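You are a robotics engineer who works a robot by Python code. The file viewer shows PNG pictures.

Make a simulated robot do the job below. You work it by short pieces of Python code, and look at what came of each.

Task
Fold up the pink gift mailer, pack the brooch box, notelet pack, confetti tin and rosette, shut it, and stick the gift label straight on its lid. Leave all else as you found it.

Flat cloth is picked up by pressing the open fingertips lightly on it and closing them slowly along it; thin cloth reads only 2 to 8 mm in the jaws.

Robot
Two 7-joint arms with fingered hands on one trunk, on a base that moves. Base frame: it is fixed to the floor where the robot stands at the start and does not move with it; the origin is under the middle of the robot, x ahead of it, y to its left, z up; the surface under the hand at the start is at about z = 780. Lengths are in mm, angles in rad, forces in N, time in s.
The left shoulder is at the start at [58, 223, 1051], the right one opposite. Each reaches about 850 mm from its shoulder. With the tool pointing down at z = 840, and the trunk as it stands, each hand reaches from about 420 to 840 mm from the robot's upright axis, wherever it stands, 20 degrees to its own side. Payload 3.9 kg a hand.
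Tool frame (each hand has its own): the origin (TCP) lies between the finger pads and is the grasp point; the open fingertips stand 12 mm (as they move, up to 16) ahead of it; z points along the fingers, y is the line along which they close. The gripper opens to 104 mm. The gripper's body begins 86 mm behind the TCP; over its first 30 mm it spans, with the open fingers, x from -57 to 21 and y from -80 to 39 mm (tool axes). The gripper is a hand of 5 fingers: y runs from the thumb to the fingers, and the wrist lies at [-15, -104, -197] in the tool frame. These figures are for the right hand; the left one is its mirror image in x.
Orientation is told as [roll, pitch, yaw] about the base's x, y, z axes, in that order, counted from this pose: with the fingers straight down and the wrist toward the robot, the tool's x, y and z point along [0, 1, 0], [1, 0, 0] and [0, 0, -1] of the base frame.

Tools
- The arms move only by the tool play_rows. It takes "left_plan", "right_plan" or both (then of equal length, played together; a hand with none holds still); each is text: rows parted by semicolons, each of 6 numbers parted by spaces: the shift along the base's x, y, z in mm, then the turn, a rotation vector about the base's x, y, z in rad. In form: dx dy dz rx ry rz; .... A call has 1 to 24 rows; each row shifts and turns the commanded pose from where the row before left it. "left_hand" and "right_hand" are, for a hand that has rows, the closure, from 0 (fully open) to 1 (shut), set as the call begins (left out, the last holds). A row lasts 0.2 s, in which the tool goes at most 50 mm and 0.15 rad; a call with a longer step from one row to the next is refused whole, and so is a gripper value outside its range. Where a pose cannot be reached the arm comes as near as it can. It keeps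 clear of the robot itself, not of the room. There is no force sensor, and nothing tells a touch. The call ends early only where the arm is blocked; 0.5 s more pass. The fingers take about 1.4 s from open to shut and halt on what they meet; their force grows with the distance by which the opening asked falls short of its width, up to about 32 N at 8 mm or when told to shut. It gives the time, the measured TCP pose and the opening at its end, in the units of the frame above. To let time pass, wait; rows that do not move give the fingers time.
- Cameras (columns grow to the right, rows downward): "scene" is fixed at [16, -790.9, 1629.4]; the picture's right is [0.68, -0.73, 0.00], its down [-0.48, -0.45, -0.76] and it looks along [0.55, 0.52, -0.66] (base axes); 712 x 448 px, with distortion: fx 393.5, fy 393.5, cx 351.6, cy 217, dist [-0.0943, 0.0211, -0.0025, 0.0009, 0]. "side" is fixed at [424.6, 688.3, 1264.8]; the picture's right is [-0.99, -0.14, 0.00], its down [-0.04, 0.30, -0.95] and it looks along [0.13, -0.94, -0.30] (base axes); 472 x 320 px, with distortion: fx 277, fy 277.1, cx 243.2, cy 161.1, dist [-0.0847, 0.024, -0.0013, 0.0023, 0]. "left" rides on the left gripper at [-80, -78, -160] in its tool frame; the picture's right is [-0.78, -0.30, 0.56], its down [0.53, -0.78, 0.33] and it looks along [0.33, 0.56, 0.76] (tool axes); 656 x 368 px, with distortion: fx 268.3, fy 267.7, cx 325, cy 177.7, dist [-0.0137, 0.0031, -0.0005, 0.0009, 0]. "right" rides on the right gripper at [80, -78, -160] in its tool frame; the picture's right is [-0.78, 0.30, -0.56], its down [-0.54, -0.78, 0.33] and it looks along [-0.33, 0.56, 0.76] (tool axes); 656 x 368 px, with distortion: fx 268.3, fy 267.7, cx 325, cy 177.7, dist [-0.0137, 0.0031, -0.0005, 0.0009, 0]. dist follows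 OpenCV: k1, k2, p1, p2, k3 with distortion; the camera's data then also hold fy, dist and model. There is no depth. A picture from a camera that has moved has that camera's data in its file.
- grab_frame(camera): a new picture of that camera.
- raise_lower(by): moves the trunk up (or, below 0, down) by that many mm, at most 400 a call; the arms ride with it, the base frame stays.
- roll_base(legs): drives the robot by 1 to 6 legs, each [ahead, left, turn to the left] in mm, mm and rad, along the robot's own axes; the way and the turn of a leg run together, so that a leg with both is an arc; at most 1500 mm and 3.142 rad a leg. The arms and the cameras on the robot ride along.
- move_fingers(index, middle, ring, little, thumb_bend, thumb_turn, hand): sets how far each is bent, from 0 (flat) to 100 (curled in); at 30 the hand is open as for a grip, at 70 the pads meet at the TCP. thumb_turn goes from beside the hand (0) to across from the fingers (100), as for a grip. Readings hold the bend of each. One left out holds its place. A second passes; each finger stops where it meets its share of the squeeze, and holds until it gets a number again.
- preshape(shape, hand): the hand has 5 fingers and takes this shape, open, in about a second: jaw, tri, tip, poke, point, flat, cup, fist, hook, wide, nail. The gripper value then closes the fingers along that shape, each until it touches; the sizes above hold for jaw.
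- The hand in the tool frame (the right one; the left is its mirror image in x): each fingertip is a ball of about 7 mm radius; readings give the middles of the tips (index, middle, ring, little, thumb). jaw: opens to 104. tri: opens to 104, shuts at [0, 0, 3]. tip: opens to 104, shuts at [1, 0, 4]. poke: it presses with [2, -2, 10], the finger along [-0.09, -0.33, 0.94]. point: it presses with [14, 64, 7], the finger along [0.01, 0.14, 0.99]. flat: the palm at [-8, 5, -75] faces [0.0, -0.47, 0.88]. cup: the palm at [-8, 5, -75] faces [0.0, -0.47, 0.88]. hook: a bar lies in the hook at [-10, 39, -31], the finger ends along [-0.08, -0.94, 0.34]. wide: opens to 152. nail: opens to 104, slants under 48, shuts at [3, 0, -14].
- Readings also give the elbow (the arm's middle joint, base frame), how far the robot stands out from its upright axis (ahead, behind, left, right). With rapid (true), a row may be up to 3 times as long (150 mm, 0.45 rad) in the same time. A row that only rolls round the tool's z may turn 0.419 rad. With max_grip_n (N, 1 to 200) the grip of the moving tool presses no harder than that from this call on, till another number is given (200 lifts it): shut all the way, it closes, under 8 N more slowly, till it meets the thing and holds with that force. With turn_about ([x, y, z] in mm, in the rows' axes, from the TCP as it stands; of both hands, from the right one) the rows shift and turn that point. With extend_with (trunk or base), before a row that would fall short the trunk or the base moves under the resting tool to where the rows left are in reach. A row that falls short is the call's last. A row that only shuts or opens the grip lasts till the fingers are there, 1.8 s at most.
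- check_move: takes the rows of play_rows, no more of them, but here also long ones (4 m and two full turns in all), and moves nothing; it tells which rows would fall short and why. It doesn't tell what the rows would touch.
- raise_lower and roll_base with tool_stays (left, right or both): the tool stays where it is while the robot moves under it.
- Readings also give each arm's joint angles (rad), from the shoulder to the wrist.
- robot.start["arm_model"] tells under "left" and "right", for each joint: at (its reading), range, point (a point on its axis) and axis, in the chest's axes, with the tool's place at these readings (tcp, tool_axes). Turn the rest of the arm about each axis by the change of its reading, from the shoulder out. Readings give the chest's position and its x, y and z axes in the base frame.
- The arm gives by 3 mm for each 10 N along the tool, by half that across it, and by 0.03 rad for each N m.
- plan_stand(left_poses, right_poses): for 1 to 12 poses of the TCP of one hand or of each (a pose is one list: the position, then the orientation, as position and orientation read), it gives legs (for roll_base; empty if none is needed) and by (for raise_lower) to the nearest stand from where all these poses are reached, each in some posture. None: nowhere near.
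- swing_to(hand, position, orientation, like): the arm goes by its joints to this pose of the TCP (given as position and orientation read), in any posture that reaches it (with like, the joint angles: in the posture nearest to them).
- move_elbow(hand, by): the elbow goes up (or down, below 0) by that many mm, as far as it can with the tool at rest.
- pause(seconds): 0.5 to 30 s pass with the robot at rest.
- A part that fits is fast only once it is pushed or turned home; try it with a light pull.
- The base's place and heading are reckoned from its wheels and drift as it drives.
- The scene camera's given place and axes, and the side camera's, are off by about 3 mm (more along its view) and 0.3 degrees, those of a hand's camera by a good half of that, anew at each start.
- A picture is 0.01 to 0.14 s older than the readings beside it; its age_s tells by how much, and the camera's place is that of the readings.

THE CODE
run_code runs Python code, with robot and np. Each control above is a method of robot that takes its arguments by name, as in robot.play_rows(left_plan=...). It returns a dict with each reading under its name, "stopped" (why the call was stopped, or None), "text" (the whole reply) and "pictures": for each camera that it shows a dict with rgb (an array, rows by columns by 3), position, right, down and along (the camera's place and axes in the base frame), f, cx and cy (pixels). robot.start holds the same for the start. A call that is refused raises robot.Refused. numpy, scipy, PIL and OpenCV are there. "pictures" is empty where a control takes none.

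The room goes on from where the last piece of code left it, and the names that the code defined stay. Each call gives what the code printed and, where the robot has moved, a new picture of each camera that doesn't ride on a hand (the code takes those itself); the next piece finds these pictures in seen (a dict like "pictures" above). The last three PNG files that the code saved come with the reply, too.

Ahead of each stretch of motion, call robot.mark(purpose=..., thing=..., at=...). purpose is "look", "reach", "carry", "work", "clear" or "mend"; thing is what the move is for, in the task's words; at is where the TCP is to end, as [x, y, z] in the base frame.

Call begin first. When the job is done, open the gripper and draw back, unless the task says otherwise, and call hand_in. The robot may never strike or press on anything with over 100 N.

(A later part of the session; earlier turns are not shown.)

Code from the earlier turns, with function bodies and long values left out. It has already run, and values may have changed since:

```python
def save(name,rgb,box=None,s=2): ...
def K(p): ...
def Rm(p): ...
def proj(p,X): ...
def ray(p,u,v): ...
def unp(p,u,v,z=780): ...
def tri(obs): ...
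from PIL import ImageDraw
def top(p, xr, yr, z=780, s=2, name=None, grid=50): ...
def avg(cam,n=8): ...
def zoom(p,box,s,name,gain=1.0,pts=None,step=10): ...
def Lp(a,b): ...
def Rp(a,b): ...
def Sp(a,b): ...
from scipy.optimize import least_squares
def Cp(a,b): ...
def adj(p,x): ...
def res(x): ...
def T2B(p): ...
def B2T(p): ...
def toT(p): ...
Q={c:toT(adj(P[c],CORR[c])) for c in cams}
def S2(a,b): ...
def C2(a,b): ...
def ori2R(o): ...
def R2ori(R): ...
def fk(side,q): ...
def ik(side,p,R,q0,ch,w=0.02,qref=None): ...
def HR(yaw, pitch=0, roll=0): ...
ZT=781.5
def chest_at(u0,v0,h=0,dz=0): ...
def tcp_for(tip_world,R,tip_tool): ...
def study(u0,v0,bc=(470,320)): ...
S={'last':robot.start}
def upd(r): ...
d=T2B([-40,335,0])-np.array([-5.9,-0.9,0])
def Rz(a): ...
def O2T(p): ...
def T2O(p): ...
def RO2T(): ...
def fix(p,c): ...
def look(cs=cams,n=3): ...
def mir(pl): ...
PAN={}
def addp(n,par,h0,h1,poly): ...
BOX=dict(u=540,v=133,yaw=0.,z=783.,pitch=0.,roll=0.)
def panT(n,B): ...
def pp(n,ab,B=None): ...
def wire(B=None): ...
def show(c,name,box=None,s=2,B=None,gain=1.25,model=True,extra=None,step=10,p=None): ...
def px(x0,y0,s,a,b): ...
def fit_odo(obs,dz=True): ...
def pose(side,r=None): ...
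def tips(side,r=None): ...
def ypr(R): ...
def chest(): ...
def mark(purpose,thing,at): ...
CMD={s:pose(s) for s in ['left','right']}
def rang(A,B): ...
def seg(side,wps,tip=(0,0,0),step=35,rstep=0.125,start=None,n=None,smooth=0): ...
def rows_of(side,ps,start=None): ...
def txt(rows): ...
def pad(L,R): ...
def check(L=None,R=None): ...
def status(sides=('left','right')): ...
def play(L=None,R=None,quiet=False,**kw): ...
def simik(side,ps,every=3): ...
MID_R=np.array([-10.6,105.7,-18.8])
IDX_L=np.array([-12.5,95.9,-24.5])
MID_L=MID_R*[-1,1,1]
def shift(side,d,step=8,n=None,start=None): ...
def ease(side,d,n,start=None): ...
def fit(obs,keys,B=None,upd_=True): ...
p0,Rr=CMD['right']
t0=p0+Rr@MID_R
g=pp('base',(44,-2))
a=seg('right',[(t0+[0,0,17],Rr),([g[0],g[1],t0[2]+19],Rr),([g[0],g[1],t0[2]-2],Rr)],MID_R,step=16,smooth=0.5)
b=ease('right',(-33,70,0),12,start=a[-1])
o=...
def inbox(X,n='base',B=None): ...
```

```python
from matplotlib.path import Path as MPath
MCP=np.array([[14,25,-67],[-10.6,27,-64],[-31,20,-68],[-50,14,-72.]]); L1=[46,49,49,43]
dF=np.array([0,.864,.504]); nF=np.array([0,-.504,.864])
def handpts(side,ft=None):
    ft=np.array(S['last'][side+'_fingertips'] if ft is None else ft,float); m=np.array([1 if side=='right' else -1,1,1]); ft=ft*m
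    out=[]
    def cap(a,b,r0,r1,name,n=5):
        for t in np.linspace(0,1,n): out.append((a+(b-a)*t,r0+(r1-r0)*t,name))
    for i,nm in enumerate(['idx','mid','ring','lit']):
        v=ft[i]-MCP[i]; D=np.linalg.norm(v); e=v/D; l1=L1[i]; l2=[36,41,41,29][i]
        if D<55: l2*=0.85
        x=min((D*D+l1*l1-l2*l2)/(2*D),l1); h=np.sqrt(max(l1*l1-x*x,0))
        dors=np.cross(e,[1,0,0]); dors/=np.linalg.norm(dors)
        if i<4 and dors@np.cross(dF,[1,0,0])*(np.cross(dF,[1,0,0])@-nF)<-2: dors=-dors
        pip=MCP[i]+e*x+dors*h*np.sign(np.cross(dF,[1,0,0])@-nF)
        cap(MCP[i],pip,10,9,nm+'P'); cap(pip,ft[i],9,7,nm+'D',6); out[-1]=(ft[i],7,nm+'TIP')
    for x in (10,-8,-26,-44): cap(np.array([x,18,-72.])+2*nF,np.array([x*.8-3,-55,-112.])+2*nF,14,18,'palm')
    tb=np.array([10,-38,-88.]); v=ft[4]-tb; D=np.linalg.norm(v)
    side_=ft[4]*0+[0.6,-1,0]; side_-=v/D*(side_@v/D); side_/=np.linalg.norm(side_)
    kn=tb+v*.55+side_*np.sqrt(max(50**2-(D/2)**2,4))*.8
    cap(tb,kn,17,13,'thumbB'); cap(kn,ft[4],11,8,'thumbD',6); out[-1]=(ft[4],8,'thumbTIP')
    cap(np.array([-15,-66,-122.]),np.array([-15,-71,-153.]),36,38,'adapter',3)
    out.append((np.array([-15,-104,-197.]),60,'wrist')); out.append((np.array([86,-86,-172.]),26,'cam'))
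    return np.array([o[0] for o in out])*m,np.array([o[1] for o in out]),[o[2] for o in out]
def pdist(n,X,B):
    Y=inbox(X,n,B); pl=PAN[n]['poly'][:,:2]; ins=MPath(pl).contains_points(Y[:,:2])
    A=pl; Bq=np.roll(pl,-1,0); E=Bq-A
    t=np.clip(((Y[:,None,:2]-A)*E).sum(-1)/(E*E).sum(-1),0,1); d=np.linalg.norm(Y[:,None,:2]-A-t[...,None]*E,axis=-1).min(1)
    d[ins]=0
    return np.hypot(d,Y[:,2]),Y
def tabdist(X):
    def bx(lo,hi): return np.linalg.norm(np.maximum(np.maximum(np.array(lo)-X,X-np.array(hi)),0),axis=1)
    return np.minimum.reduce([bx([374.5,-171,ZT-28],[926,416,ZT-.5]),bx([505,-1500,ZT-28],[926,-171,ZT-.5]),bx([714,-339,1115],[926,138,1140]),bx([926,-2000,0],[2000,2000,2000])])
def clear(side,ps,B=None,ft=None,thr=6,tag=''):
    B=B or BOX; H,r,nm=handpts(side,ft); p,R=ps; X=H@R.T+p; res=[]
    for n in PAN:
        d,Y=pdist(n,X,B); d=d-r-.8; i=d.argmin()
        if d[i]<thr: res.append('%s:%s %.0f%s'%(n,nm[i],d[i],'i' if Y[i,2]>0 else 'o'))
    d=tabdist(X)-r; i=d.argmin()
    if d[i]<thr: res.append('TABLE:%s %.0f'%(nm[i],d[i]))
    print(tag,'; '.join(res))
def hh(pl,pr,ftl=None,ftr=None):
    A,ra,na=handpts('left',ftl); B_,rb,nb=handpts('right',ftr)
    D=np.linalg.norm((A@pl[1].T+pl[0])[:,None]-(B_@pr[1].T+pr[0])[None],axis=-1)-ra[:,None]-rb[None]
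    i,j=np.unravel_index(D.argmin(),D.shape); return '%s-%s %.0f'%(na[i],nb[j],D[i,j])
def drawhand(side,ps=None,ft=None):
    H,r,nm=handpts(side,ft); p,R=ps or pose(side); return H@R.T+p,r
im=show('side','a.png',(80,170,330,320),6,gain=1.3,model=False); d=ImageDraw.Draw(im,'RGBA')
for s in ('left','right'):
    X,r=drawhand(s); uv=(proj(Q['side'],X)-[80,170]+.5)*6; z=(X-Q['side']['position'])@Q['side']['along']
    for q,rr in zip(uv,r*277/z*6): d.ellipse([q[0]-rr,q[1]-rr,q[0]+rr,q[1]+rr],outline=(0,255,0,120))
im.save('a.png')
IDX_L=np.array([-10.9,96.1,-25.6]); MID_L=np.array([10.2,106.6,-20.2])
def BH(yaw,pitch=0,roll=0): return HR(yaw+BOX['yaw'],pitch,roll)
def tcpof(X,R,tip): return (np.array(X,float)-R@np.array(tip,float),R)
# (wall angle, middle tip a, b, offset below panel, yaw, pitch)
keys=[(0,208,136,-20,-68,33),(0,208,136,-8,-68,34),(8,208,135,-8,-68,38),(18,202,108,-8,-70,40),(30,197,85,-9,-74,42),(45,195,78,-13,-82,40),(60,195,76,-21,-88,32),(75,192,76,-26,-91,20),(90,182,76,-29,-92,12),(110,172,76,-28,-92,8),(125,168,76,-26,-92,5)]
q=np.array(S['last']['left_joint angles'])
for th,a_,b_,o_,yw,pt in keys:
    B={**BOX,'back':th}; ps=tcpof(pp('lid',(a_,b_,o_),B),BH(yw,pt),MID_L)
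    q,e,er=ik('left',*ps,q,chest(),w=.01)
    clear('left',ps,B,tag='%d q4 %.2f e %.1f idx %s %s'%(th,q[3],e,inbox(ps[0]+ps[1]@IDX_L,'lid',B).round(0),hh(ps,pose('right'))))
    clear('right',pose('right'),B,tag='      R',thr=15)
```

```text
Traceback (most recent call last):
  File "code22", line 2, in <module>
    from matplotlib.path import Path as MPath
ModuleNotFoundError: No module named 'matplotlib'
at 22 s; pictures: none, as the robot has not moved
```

```python
MCP=np.array([[14,25,-67],[-10.6,27,-64],[-31,20,-68],[-50,14,-72.]]); L1=[46,49,49,43]
dF=np.array([0,.864,.504]); nF=np.array([0,-.504,.864])
def inpoly(pl,Y):
    A=pl; B=np.roll(pl,-1,0); x=Y[:,0:1]; y=Y[:,1:2]
    c=((A[:,1]>y)!=(B[:,1]>y))&(x<(B[:,0]-A[:,0])*(y-A[:,1])/(B[:,1]-A[:,1]+1e-12)+A[:,0])
    return c.sum(1)%2==1
def handpts(side,ft=None):
    ft=np.array(S['last'][side+'_fingertips'] if ft is None else ft,float); m=np.array([1 if side=='right' else -1,1,1]); ft=ft*m
    out=[]
    def cap(a,b,r0,r1,name,n=5):
        for t in np.linspace(0,1,n): out.append((a+(b-a)*t,r0+(r1-r0)*t,name))
    for i,nm in enumerate(['idx','mid','ring','lit']):
        v=ft[i]-MCP[i]; D=np.linalg.norm(v); e=v/D; l1=L1[i]; l2=[36,41,41,29][i]
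        if D<55: l2*=0.85
        x=min((D*D+l1*l1-l2*l2)/(2*D),l1); h=np.sqrt(max(l1*l1-x*x,0))
        dors=np.cross(e,[1,0,0]); dors/=np.linalg.norm(dors)
        pip=MCP[i]+e*x+dors*h
        cap(MCP[i],pip,10,9,nm+'P'); cap(pip,ft[i],9,7,nm+'D',6); out[-1]=(ft[i],7,nm+'TIP')
    for x in (10,-8,-26,-44): cap(np.array([x,18,-72.])+2*nF,np.array([x*.8-3,-55,-112.])+2*nF,14,18,'palm')
    tb=np.array([10,-38,-88.]); v=ft[4]-tb; D=np.linalg.norm(v)
    side_=np.array([0.6,-1,0.]); side_-=v/D*(side_@v/D); side_/=np.linalg.norm(side_)
    kn=tb+v*.55+side_*np.sqrt(max(50**2-(D/2)**2,4))*.8
    cap(tb,kn,17,13,'thumbB'); cap(kn,ft[4],11,8,'thumbD',6); out[-1]=(ft[4],8,'thumbTIP')
    cap(np.array([-15,-66,-122.]),np.array([-15,-71,-153.]),36,38,'adapter',3)
    out.append((np.array([-15,-104,-197.]),60,'wrist')); out.append((np.array([86,-86,-172.]),26,'cam'))
    return np.array([o[0] for o in out])*m,np.array([o[1] for o in out]),[o[2] for o in out]
def pdist(n,X,B):
    Y=inbox(X,n,B); pl=PAN[n]['poly'][:,:2]; ins=inpoly(pl,Y)
    A=pl; Bq=np.roll(pl,-1,0); E=Bq-A
    t=np.clip(((Y[:,None,:2]-A)*E).sum(-1)/(E*E).sum(-1),0,1); d=np.linalg.norm(Y[:,None,:2]-A-t[...,None]*E,axis=-1).min(1)
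    d[ins]=0
    return np.hypot(d,Y[:,2]),Y
def tabdist(X):
    def bx(lo,hi): return np.linalg.norm(np.maximum(np.maximum(np.array(lo)-X,X-np.array(hi)),0),axis=1)
    return np.minimum.reduce([bx([374.5,-171,ZT-28],[926,416,ZT-.5]),bx([505,-1500,ZT-28],[926,-171,ZT-.5]),bx([714,-339,1115],[926,138,1140]),bx([926,-2000,0],[2000,2000,2000])])
def clear(side,ps,B=None,ft=None,thr=6,tag=''):
    B=B or BOX; H,r,nm=handpts(side,ft); p,R=ps; X=H@R.T+p; res=[]
    for n in PAN:
        d,Y=pdist(n,X,B); d=d-r-.8; i=d.argmin()
        if d[i]<thr: res.append('%s:%s %.0f%s'%(n,nm[i],d[i],'i' if Y[i,2]>0 else 'o'))
    d=tabdist(X)-r; i=d.argmin()
    if d[i]<thr: res.append('TABLE:%s %.0f'%(nm[i],d[i]))
    print(tag,'|','; '.join(res))
def hh(pl,pr,ftl=None,ftr=None):
    A,ra,na=handpts('left',ftl); B_,rb,nb=handpts('right',ftr)
    D=np.linalg.norm((A@pl[1].T+pl[0])[:,None]-(B_@pr[1].T+pr[0])[None],axis=-1)-ra[:,None]-rb[None]
    i,j=np.unravel_index(D.argmin(),D.shape); return '%s-%s %.0f'%(na[i],nb[j],D[i,j])
def showhands(c,name,box,s):
    im=show(c,name,box,s,gain=1.4,model=False); d=ImageDraw.Draw(im,'RGBA')
    for sd in ('left','right'):
        H,r,nm=handpts(sd); p,R=pose(sd); X=H@R.T+p
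        uv=(proj(Q[c],X)-box[:2]+.5)*s; z=(X-Q[c]['position'])@Q[c]['along']
        for q,rr in zip(uv,r*Q[c]['f']/z*s):
            if rr>0 and abs(q).max()<5000: d.ellipse([q[0]-rr,q[1]-rr,q[0]+rr,q[1]+rr],outline=(0,255,0,110))
    im.save(name)
showhands('side','a.png',(80,170,350,320),6); showhands('scene','b.png',(170,120,310,250),9)
IDX_L=np.array([-10.9,96.1,-25.6]); MID_L=np.array([10.2,106.6,-20.2])
def BH(yaw,pitch=0,roll=0): return HR(yaw+BOX['yaw'],pitch,roll)
def tcpof(X,R,tip): return (np.array(X,float)-R@np.array(tip,float),R)
keys=[(0,208,136,-20,-68,33),(0,208,136,-8,-68,34),(8,208,135,-8,-68,38),(18,202,108,-8,-70,40),(30,197,85,-9,-74,42),(45,195,78,-13,-82,40),(60,195,76,-21,-88,32),(75,192,76,-26,-91,20),(90,182,76,-29,-92,12),(110,172,76,-28,-92,8),(125,168,76,-26,-92,5)]
q=np.array(S['last']['left_joint angles'])
for th,a_,b_,o_,yw,pt in keys:
    B={**BOX,'back':th}; ps=tcpof(pp('lid',(a_,b_,o_),B),BH(yw,pt),MID_L)
    q,e,er=ik('left',*ps,q,chest(),w=.01)
    clear('left',ps,B,tag='%d q4 %.2f e %.1f idx %s %s'%(th,q[3],e,inbox(ps[0]+ps[1]@IDX_L,'lid',B).round(0),hh(ps,pose('right'))))
    clear('right',pose('right'),B,tag='      R',thr=15)
```

```text
0 q4 0.30 e 0.0 idx [184. 139. -21.] idxTIP-midTIP 177 | 
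      R | base:ringTIP -3i; TABLE:ringTIP 0
0 q4 0.38 e 0.0 idx [184. 139.  -9.] idxTIP-midTIP 175 | dustL:midTIP 0o
      R | base:ringTIP -3i; TABLE:ringTIP 0
8 q4 0.40 e 0.0 idx [184. 138.  -7.] idxTIP-midTIP 174 | dustL:idxTIP -1o
      R | base:ringTIP -3i; TABLE:ringTIP 0
18 q4 0.60 e 0.0 idx [179. 112.  -3.] idxTIP-midTIP 154 | lid:midTIP 6o; dustL:idxD -5o
      R | base:ringTIP -3i; TABLE:ringTIP 0
30 q4 0.66 e 0.0 idx [175.  90.   0.] idxTIP-midTIP 137 | lid:idxD -8o; earBL:idxP -1o; dustL:idxP -9o
      R | base:ringTIP -3i; TABLE:ringTIP 0
45 q4 0.55 e 0.0 idx [177.  86.   1.] idxTIP-midTIP 132 | lid:idxD -7i; dustL:idxP -9i
      R | base:ringTIP -3i; TABLE:ringTIP 0
60 q4 0.60 e 0.0 idx [183.  87.  -3.] idxTIP-midTIP 131 | lid:idxD -6o; dustL:idxP -10o
      R | base:ringTIP -3i; TABLE:ringTIP 0
75 q4 0.86 e 0.0 idx [188.  88.  -5.] idxTIP-midTIP 128 | lid:idxD -3o; dustL:idxP -10o
      R | base:ringTIP -3i; TABLE:ringTIP 0
90 q4 1.08 e 0.0 idx [185.  88.  -8.] idxTIP-midTIP 118 | lid:idxD 0o; dustL:idxP -3o
      R | base:ringTIP -3i; TABLE:ringTIP 0
110 q4 1.32 e 0.0 idx [183.  88. -10.] idxTIP-idxTIP 99 | lid:idxTIP 2o; dustL:idxD 3o
      R | base:ringTIP -3i; TABLE:ringTIP 0
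125 q4 1.47 e 0.0 idx [184.  88. -12.] midTIP-idxTIP 80 | lid:idxTIP 4o; dustL:idxD 5o
      R | base:ringTIP -3i; TABLE:ringTIP 0
at 22 s; pictures: a.png, b.png
```

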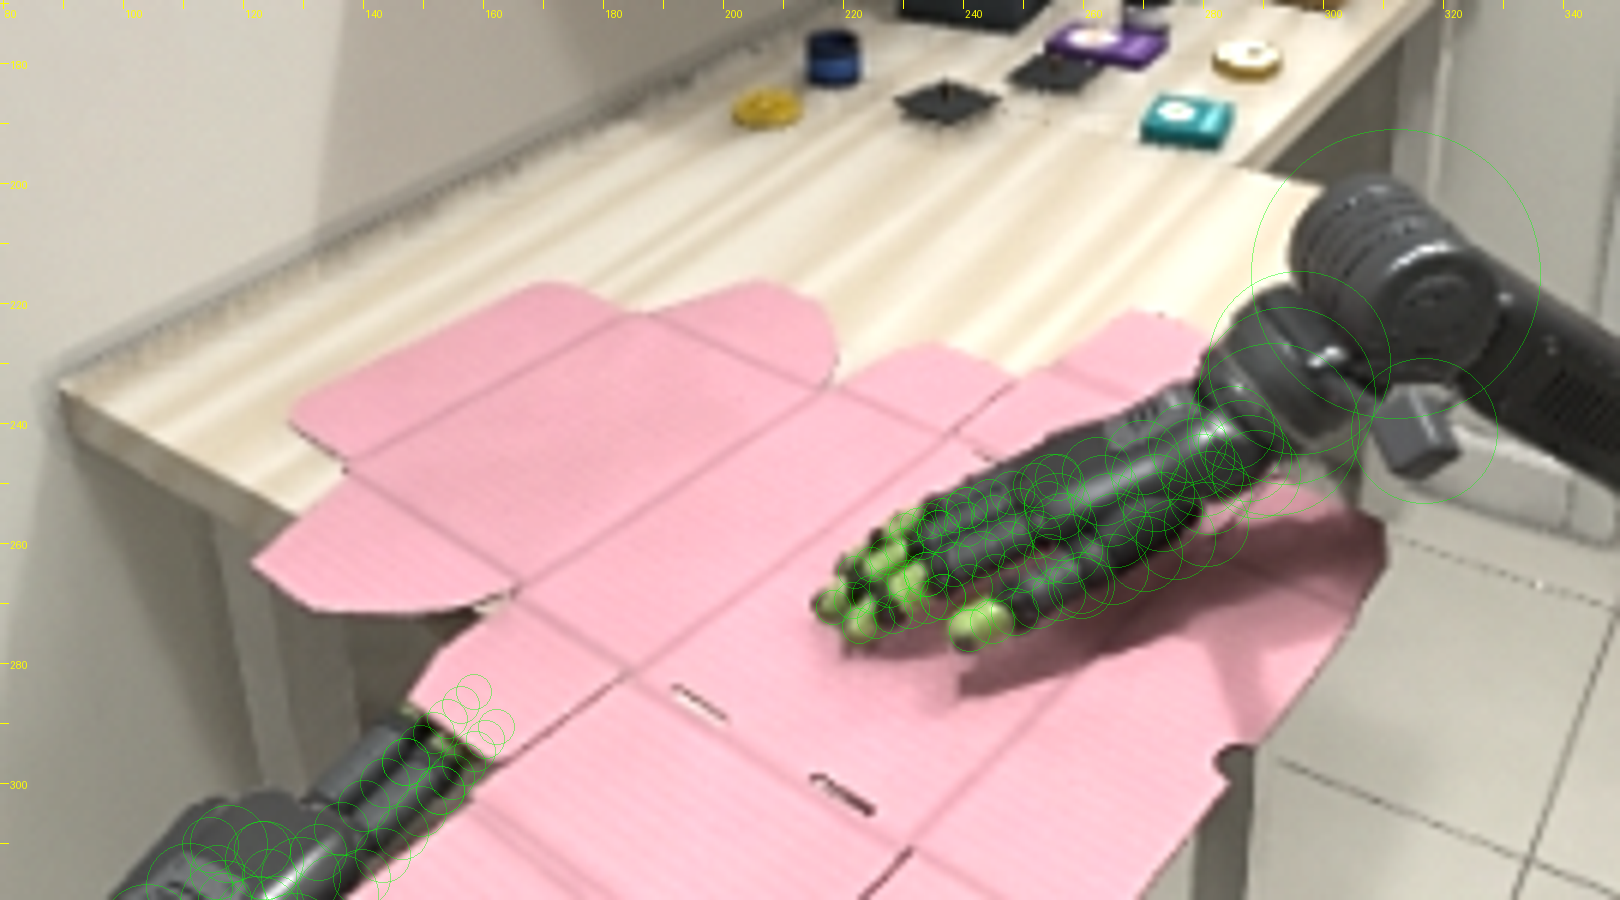

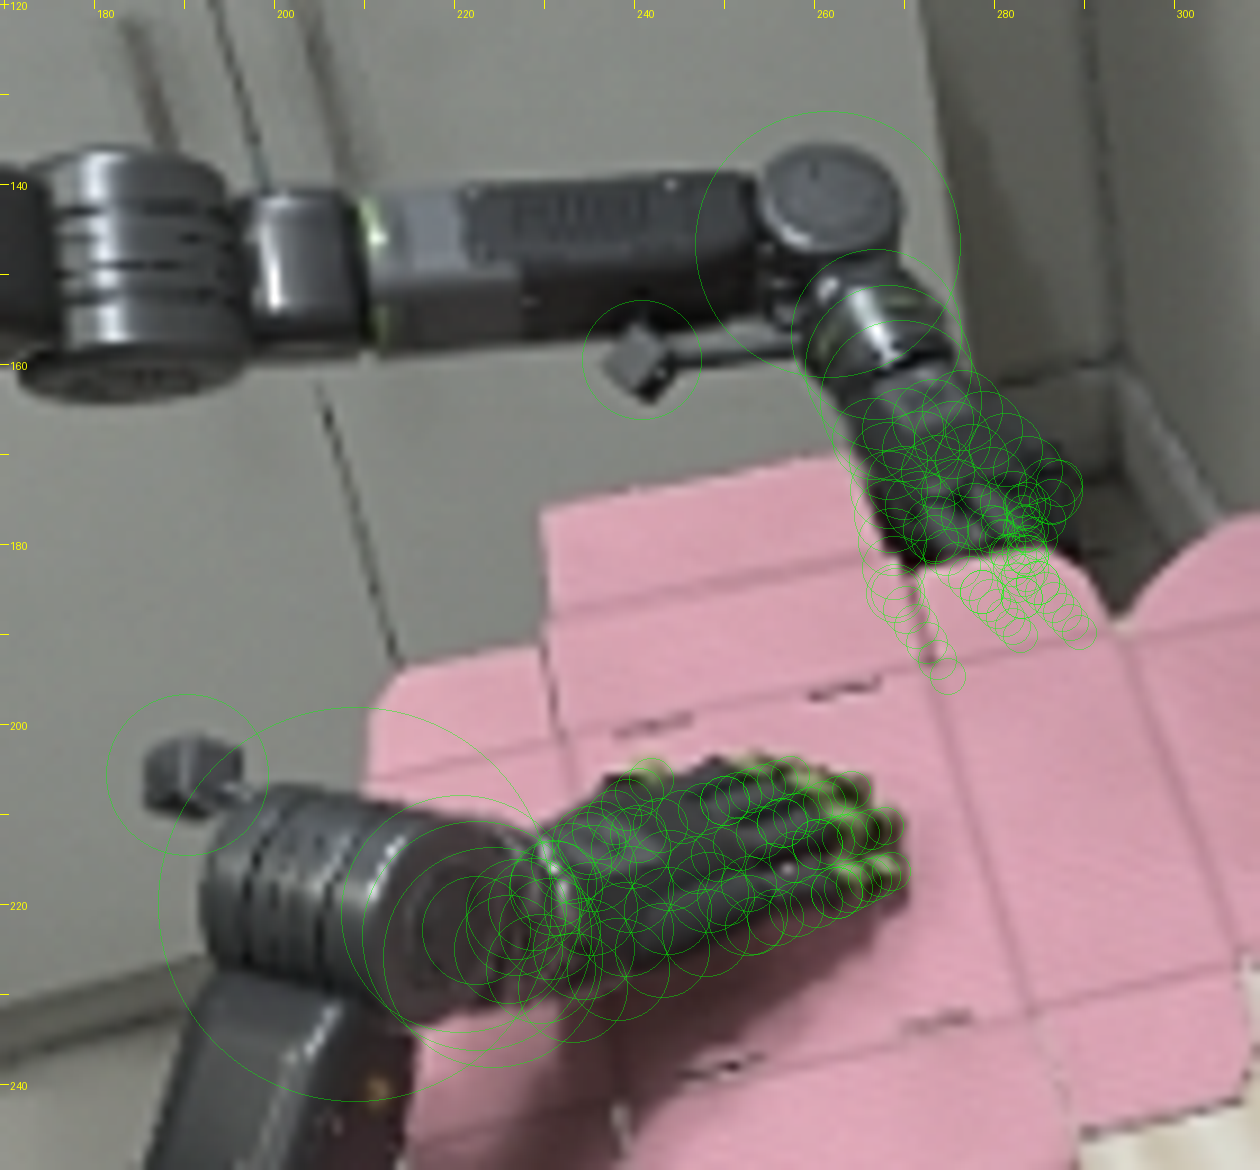

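```python
def sync(side): CMD[side]=(pose(side)[0],CMD[side][1])
sync('left')
keys=[(0,208,137,-21,-66,33),(0,208,136,-8,-66,34),(8,208,135,-8,-66,39),(18,202,108,-10,-70,42),(30,197,82,-13,-76,44)]
w=[(pp('lid',(a_,b_,o_),{**BOX,'back':th}),BH(yw,pt)) for th,a_,b_,o_,yw,pt in keys]
a=seg('left',w[:1],MID_L,step=22); b=seg('left',w[1:],MID_L,step=10,start=a[-1],smooth=.6)
check(a+b)
mark('work','pink gift mailer: back wall',b[-1][0])
play(L=a+b)
BOX['back']=30
look()
show('right','b.png',None,2); show('scene','c.png',(140,100,440,360),5,gain=1.3); show('side','a.png',(80,150,330,320),6,gain=1.3)
```

```text
every row is in reach
left fingertips at the last pose, as now bent (base frame): [[712.0, 122.0, 829.0], [730.0, 106.0, 833.0], [772.0, 212.0, 782.0], [785.0, 213.0, 785.0], [740.0, 211.0, 701.0]]
left tcp [610.3 437.  745. ] [-80.7  44.2  -0.8] err [-1.  -1.7 -1. ] [-0.3  0.5  0.1] q [ 1.15  0.29 -0.62  0.49  2.12 -1.38 -1.73] gap 138.3 bend [4.0, 0.0, 100.0, 100.0, 30.0, 95.0]
   tips [[607.0, 384.5, 821.6], [630.8, 377.0, 833.7], [627.5, 490.3, 782.8], [640.3, 496.9, 785.5], [599.9, 477.4, 701.8]]
right tcp [377.9 295.3 751.7] [34.7 10.4  8.4] err [1.8 0.1 8.7] [ 0.9 -2.3 -0.3] q [ 0.42  0.39 -0.54  2.27  0.52 -1.37  0.27] gap 96.1 bend [0.0, 0.0, 0.0, 0.0, 70.0, 0.0]
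   tips [[447.8, 352.3, 795.7], [469.2, 340.9, 788.3], [473.5, 318.5, 787.6], [469.8, 286.4, 792.5], [397.1, 348.2, 812.9]]
at 25 s; pictures: scene, side, b.png, c.png, a.png
```

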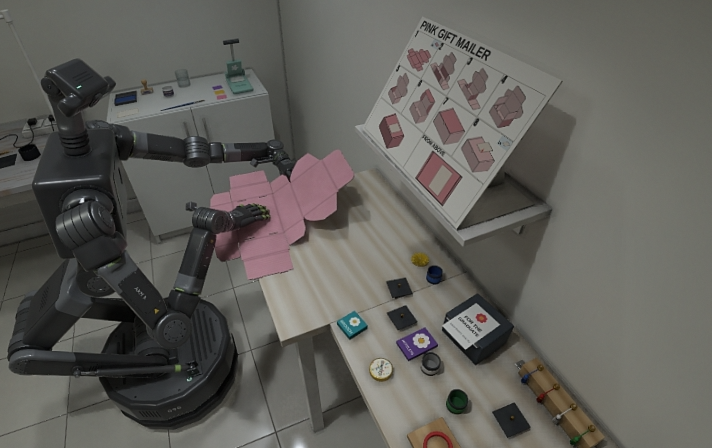

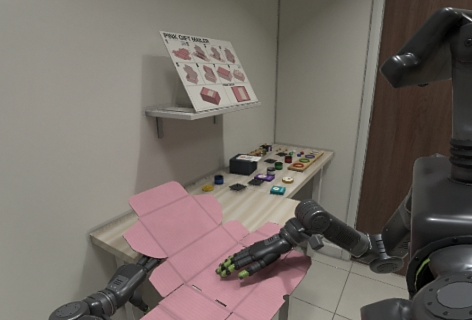

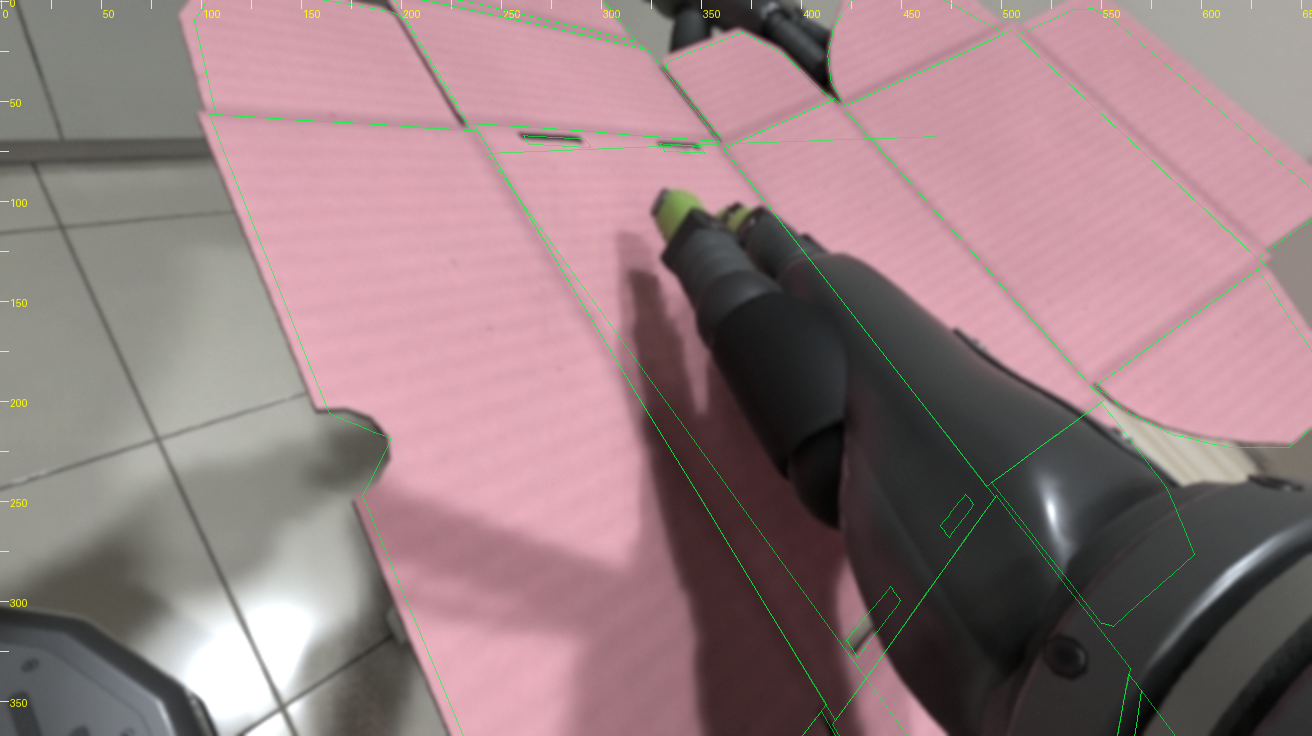

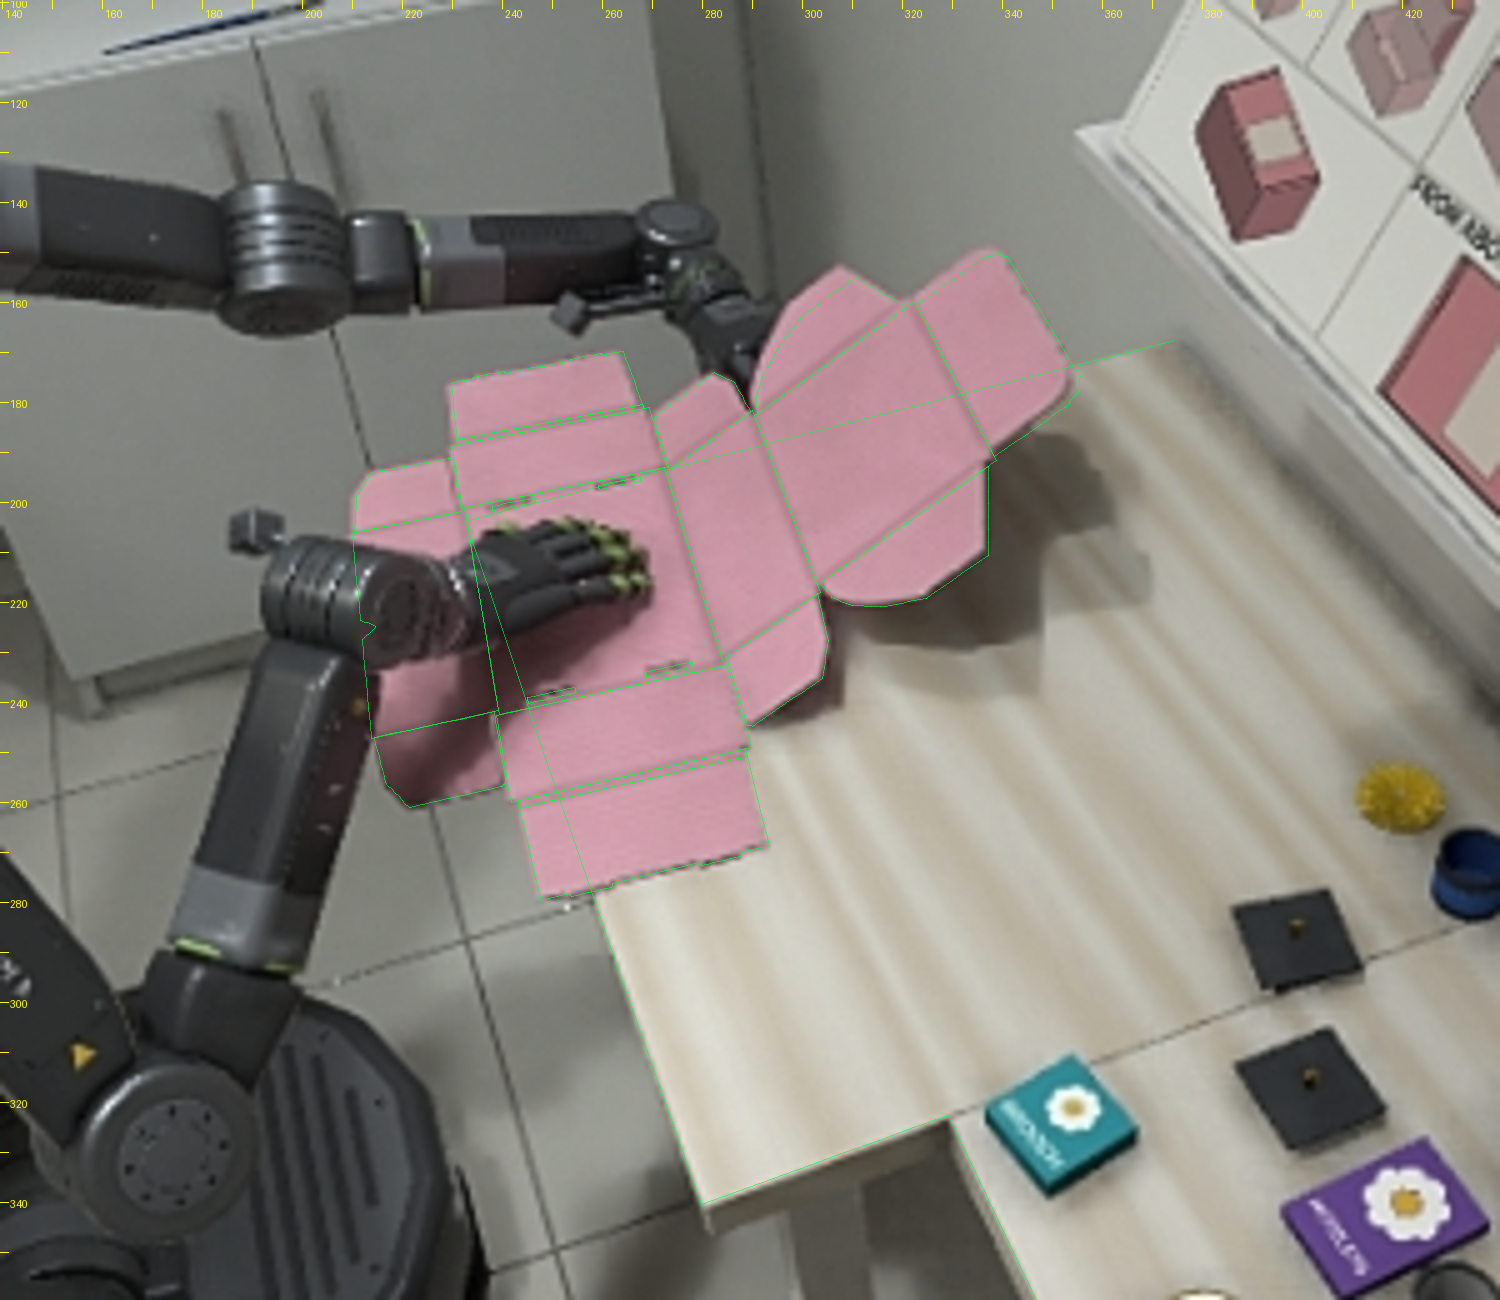

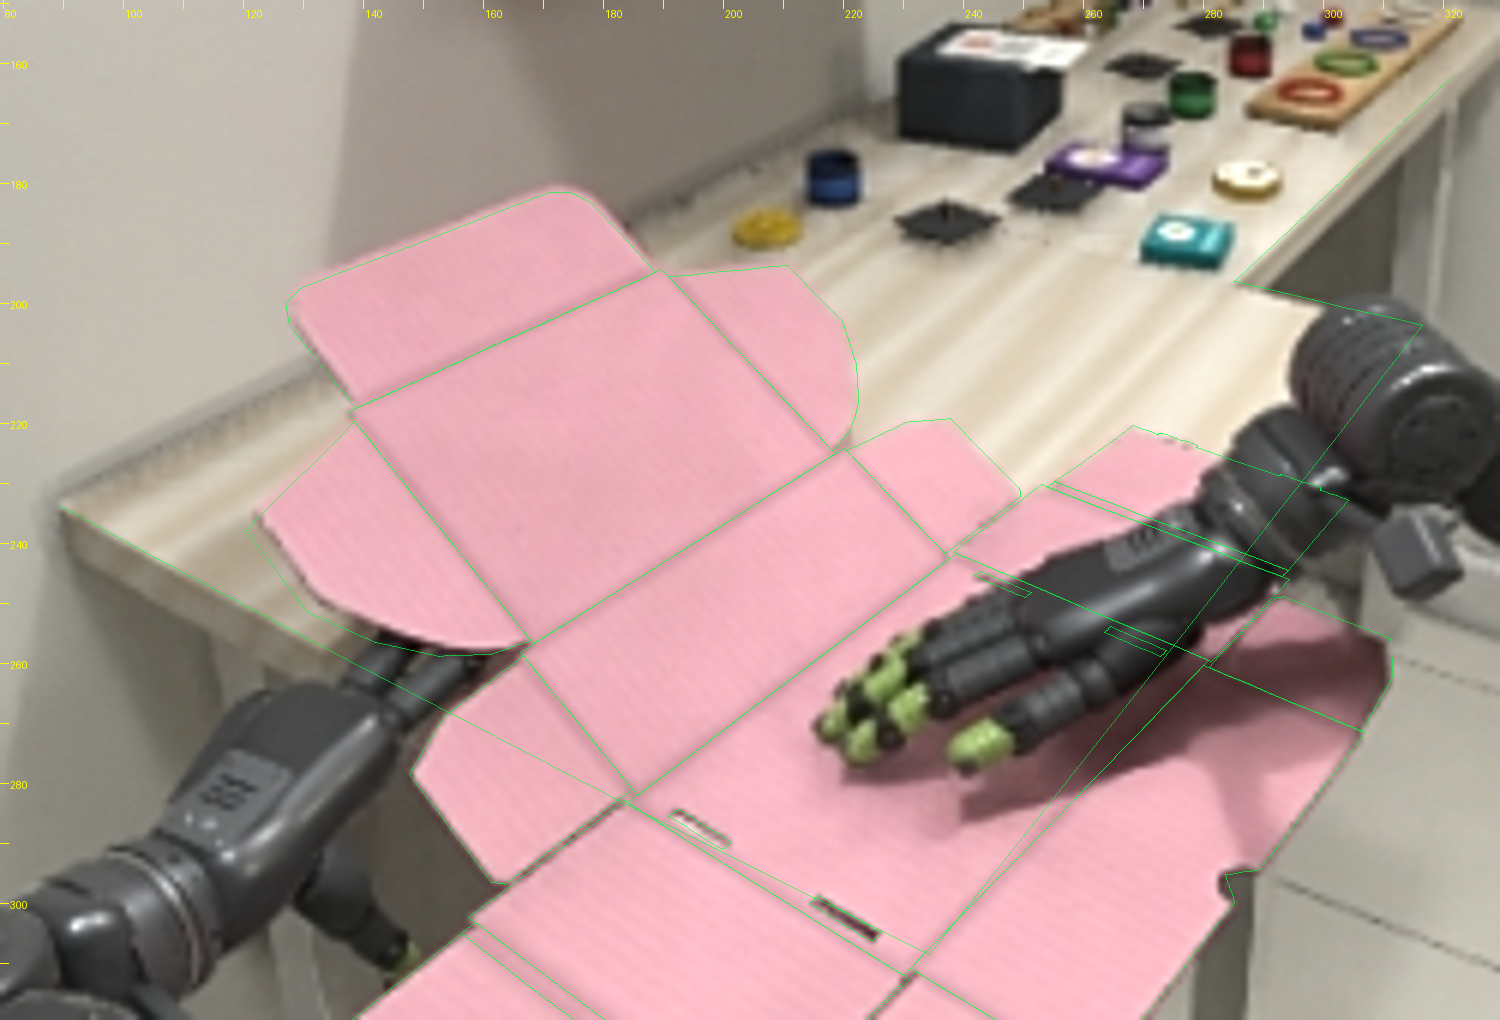

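```python
keys=[(45,195,78,-17,-84,41),(60,195,76,-25,-89,32),(75,192,76,-29,-92,20),(90,182,76,-29,-92,12),(105,174,76,-27,-92,8)]
w=[(pp('lid',(a_,b_,o_),{**BOX,'back':th}),BH(yw,pt)) for th,a_,b_,o_,yw,pt in keys]
a=seg('left',w,MID_L,step=13,smooth=.6)
keys=[(90,178,76,-29,-92,9),(72,182,76,-29,-92,12)]
w=[(pp('lid',(a_,b_,o_),{**BOX,'back':th}),BH(yw,pt)) for th,a_,b_,o_,yw,pt in keys]
b=seg('left',w,MID_L,step=14,start=a[-1],smooth=.6)
check(a+b)
mark('work','pink gift mailer: back wall',a[-1][0])
play(L=a)
BOX['back']=105
look(['side','scene']); show('side','a.png',(80,120,330,320),6,gain=1.3)
play(L=b)
BOX['back']=85
look()
show('side','b.png',(80,120,330,320),6,gain=1.3); show('scene','c.png',(140,70,400,330),5,gain=1.3)
```

```text
every row is in reach
left fingertips at the last pose, as now bent (base frame): [[668.0, 151.0, 872.0], [680.0, 126.0, 878.0], [754.0, 225.0, 894.0], [766.0, 220.0, 899.0], [746.0, 270.0, 821.0]]
left tcp [515.7 482.2 852.8] [-97.    8.5  -0.3] err [-2.2 -4.2 -1.5] [-0.5  0.3  0.3] q [ 1.32  0.61 -0.87  1.3   1.83 -1.54 -1.09] gap 139.0 bend [4.0, 0.0, 100.0, 100.0, 30.0, 95.0]
   tips [[498.4, 395.9, 886.0], [513.4, 379.3, 888.6], [542.8, 497.5, 912.8], [556.6, 497.9, 917.7], [519.3, 541.2, 841.8]]
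right tcp [378.6 297.4 752. ] [34.9 10.3  8.4] err [2.4 2.2 9. ] [ 0.9 -2.2 -0.2] q [ 0.42  0.39 -0.54  2.27  0.52 -1.37  0.26] gap 96.1 bend [0.0, 0.0, 0.0, 0.0, 70.0, 0.0]
   tips [[448.4, 354.7, 795.8], [469.7, 343.3, 788.4], [475.6, 320.7, 787.9], [470.5, 288.8, 792.6], [397.7, 350.4, 813.1]]
left tcp [578.1 477.  836.3] [-97.1  12.1  -0.2] err [-1.6 -0.9 -1.1] [-0.1  0.2  0.2] q [ 1.42  0.43 -0.89  0.84  1.83 -1.58 -1.34] gap 143.2 bend [0.0, 0.0, 100.0, 100.0, 30.0, 95.0]
   tips [[556.5, 390.1, 880.8], [575.8, 376.5, 878.3], [605.5, 495.9, 895.1], [619.3, 496.5, 899.9], [581.6, 535.1, 821.7]]
right tcp [378.6 297.4 752. ] [34.9 10.3  8.4] err [2.4 2.2 9. ] [ 0.9 -2.2 -0.2] q [ 0.42  0.39 -0.54  2.27  0.52 -1.37  0.26] gap 96.1 bend [0.0, 0.0, 0.0, 0.0, 70.0, 0.0]
   tips [[448.4, 354.7, 795.8], [469.5, 343.6, 787.4], [475.6, 320.7, 787.9], [470.5, 288.8, 792.6], [397.7, 350.4, 813.1]]
at 30 s; pictures: scene, side, a.png, b.png, c.png
```

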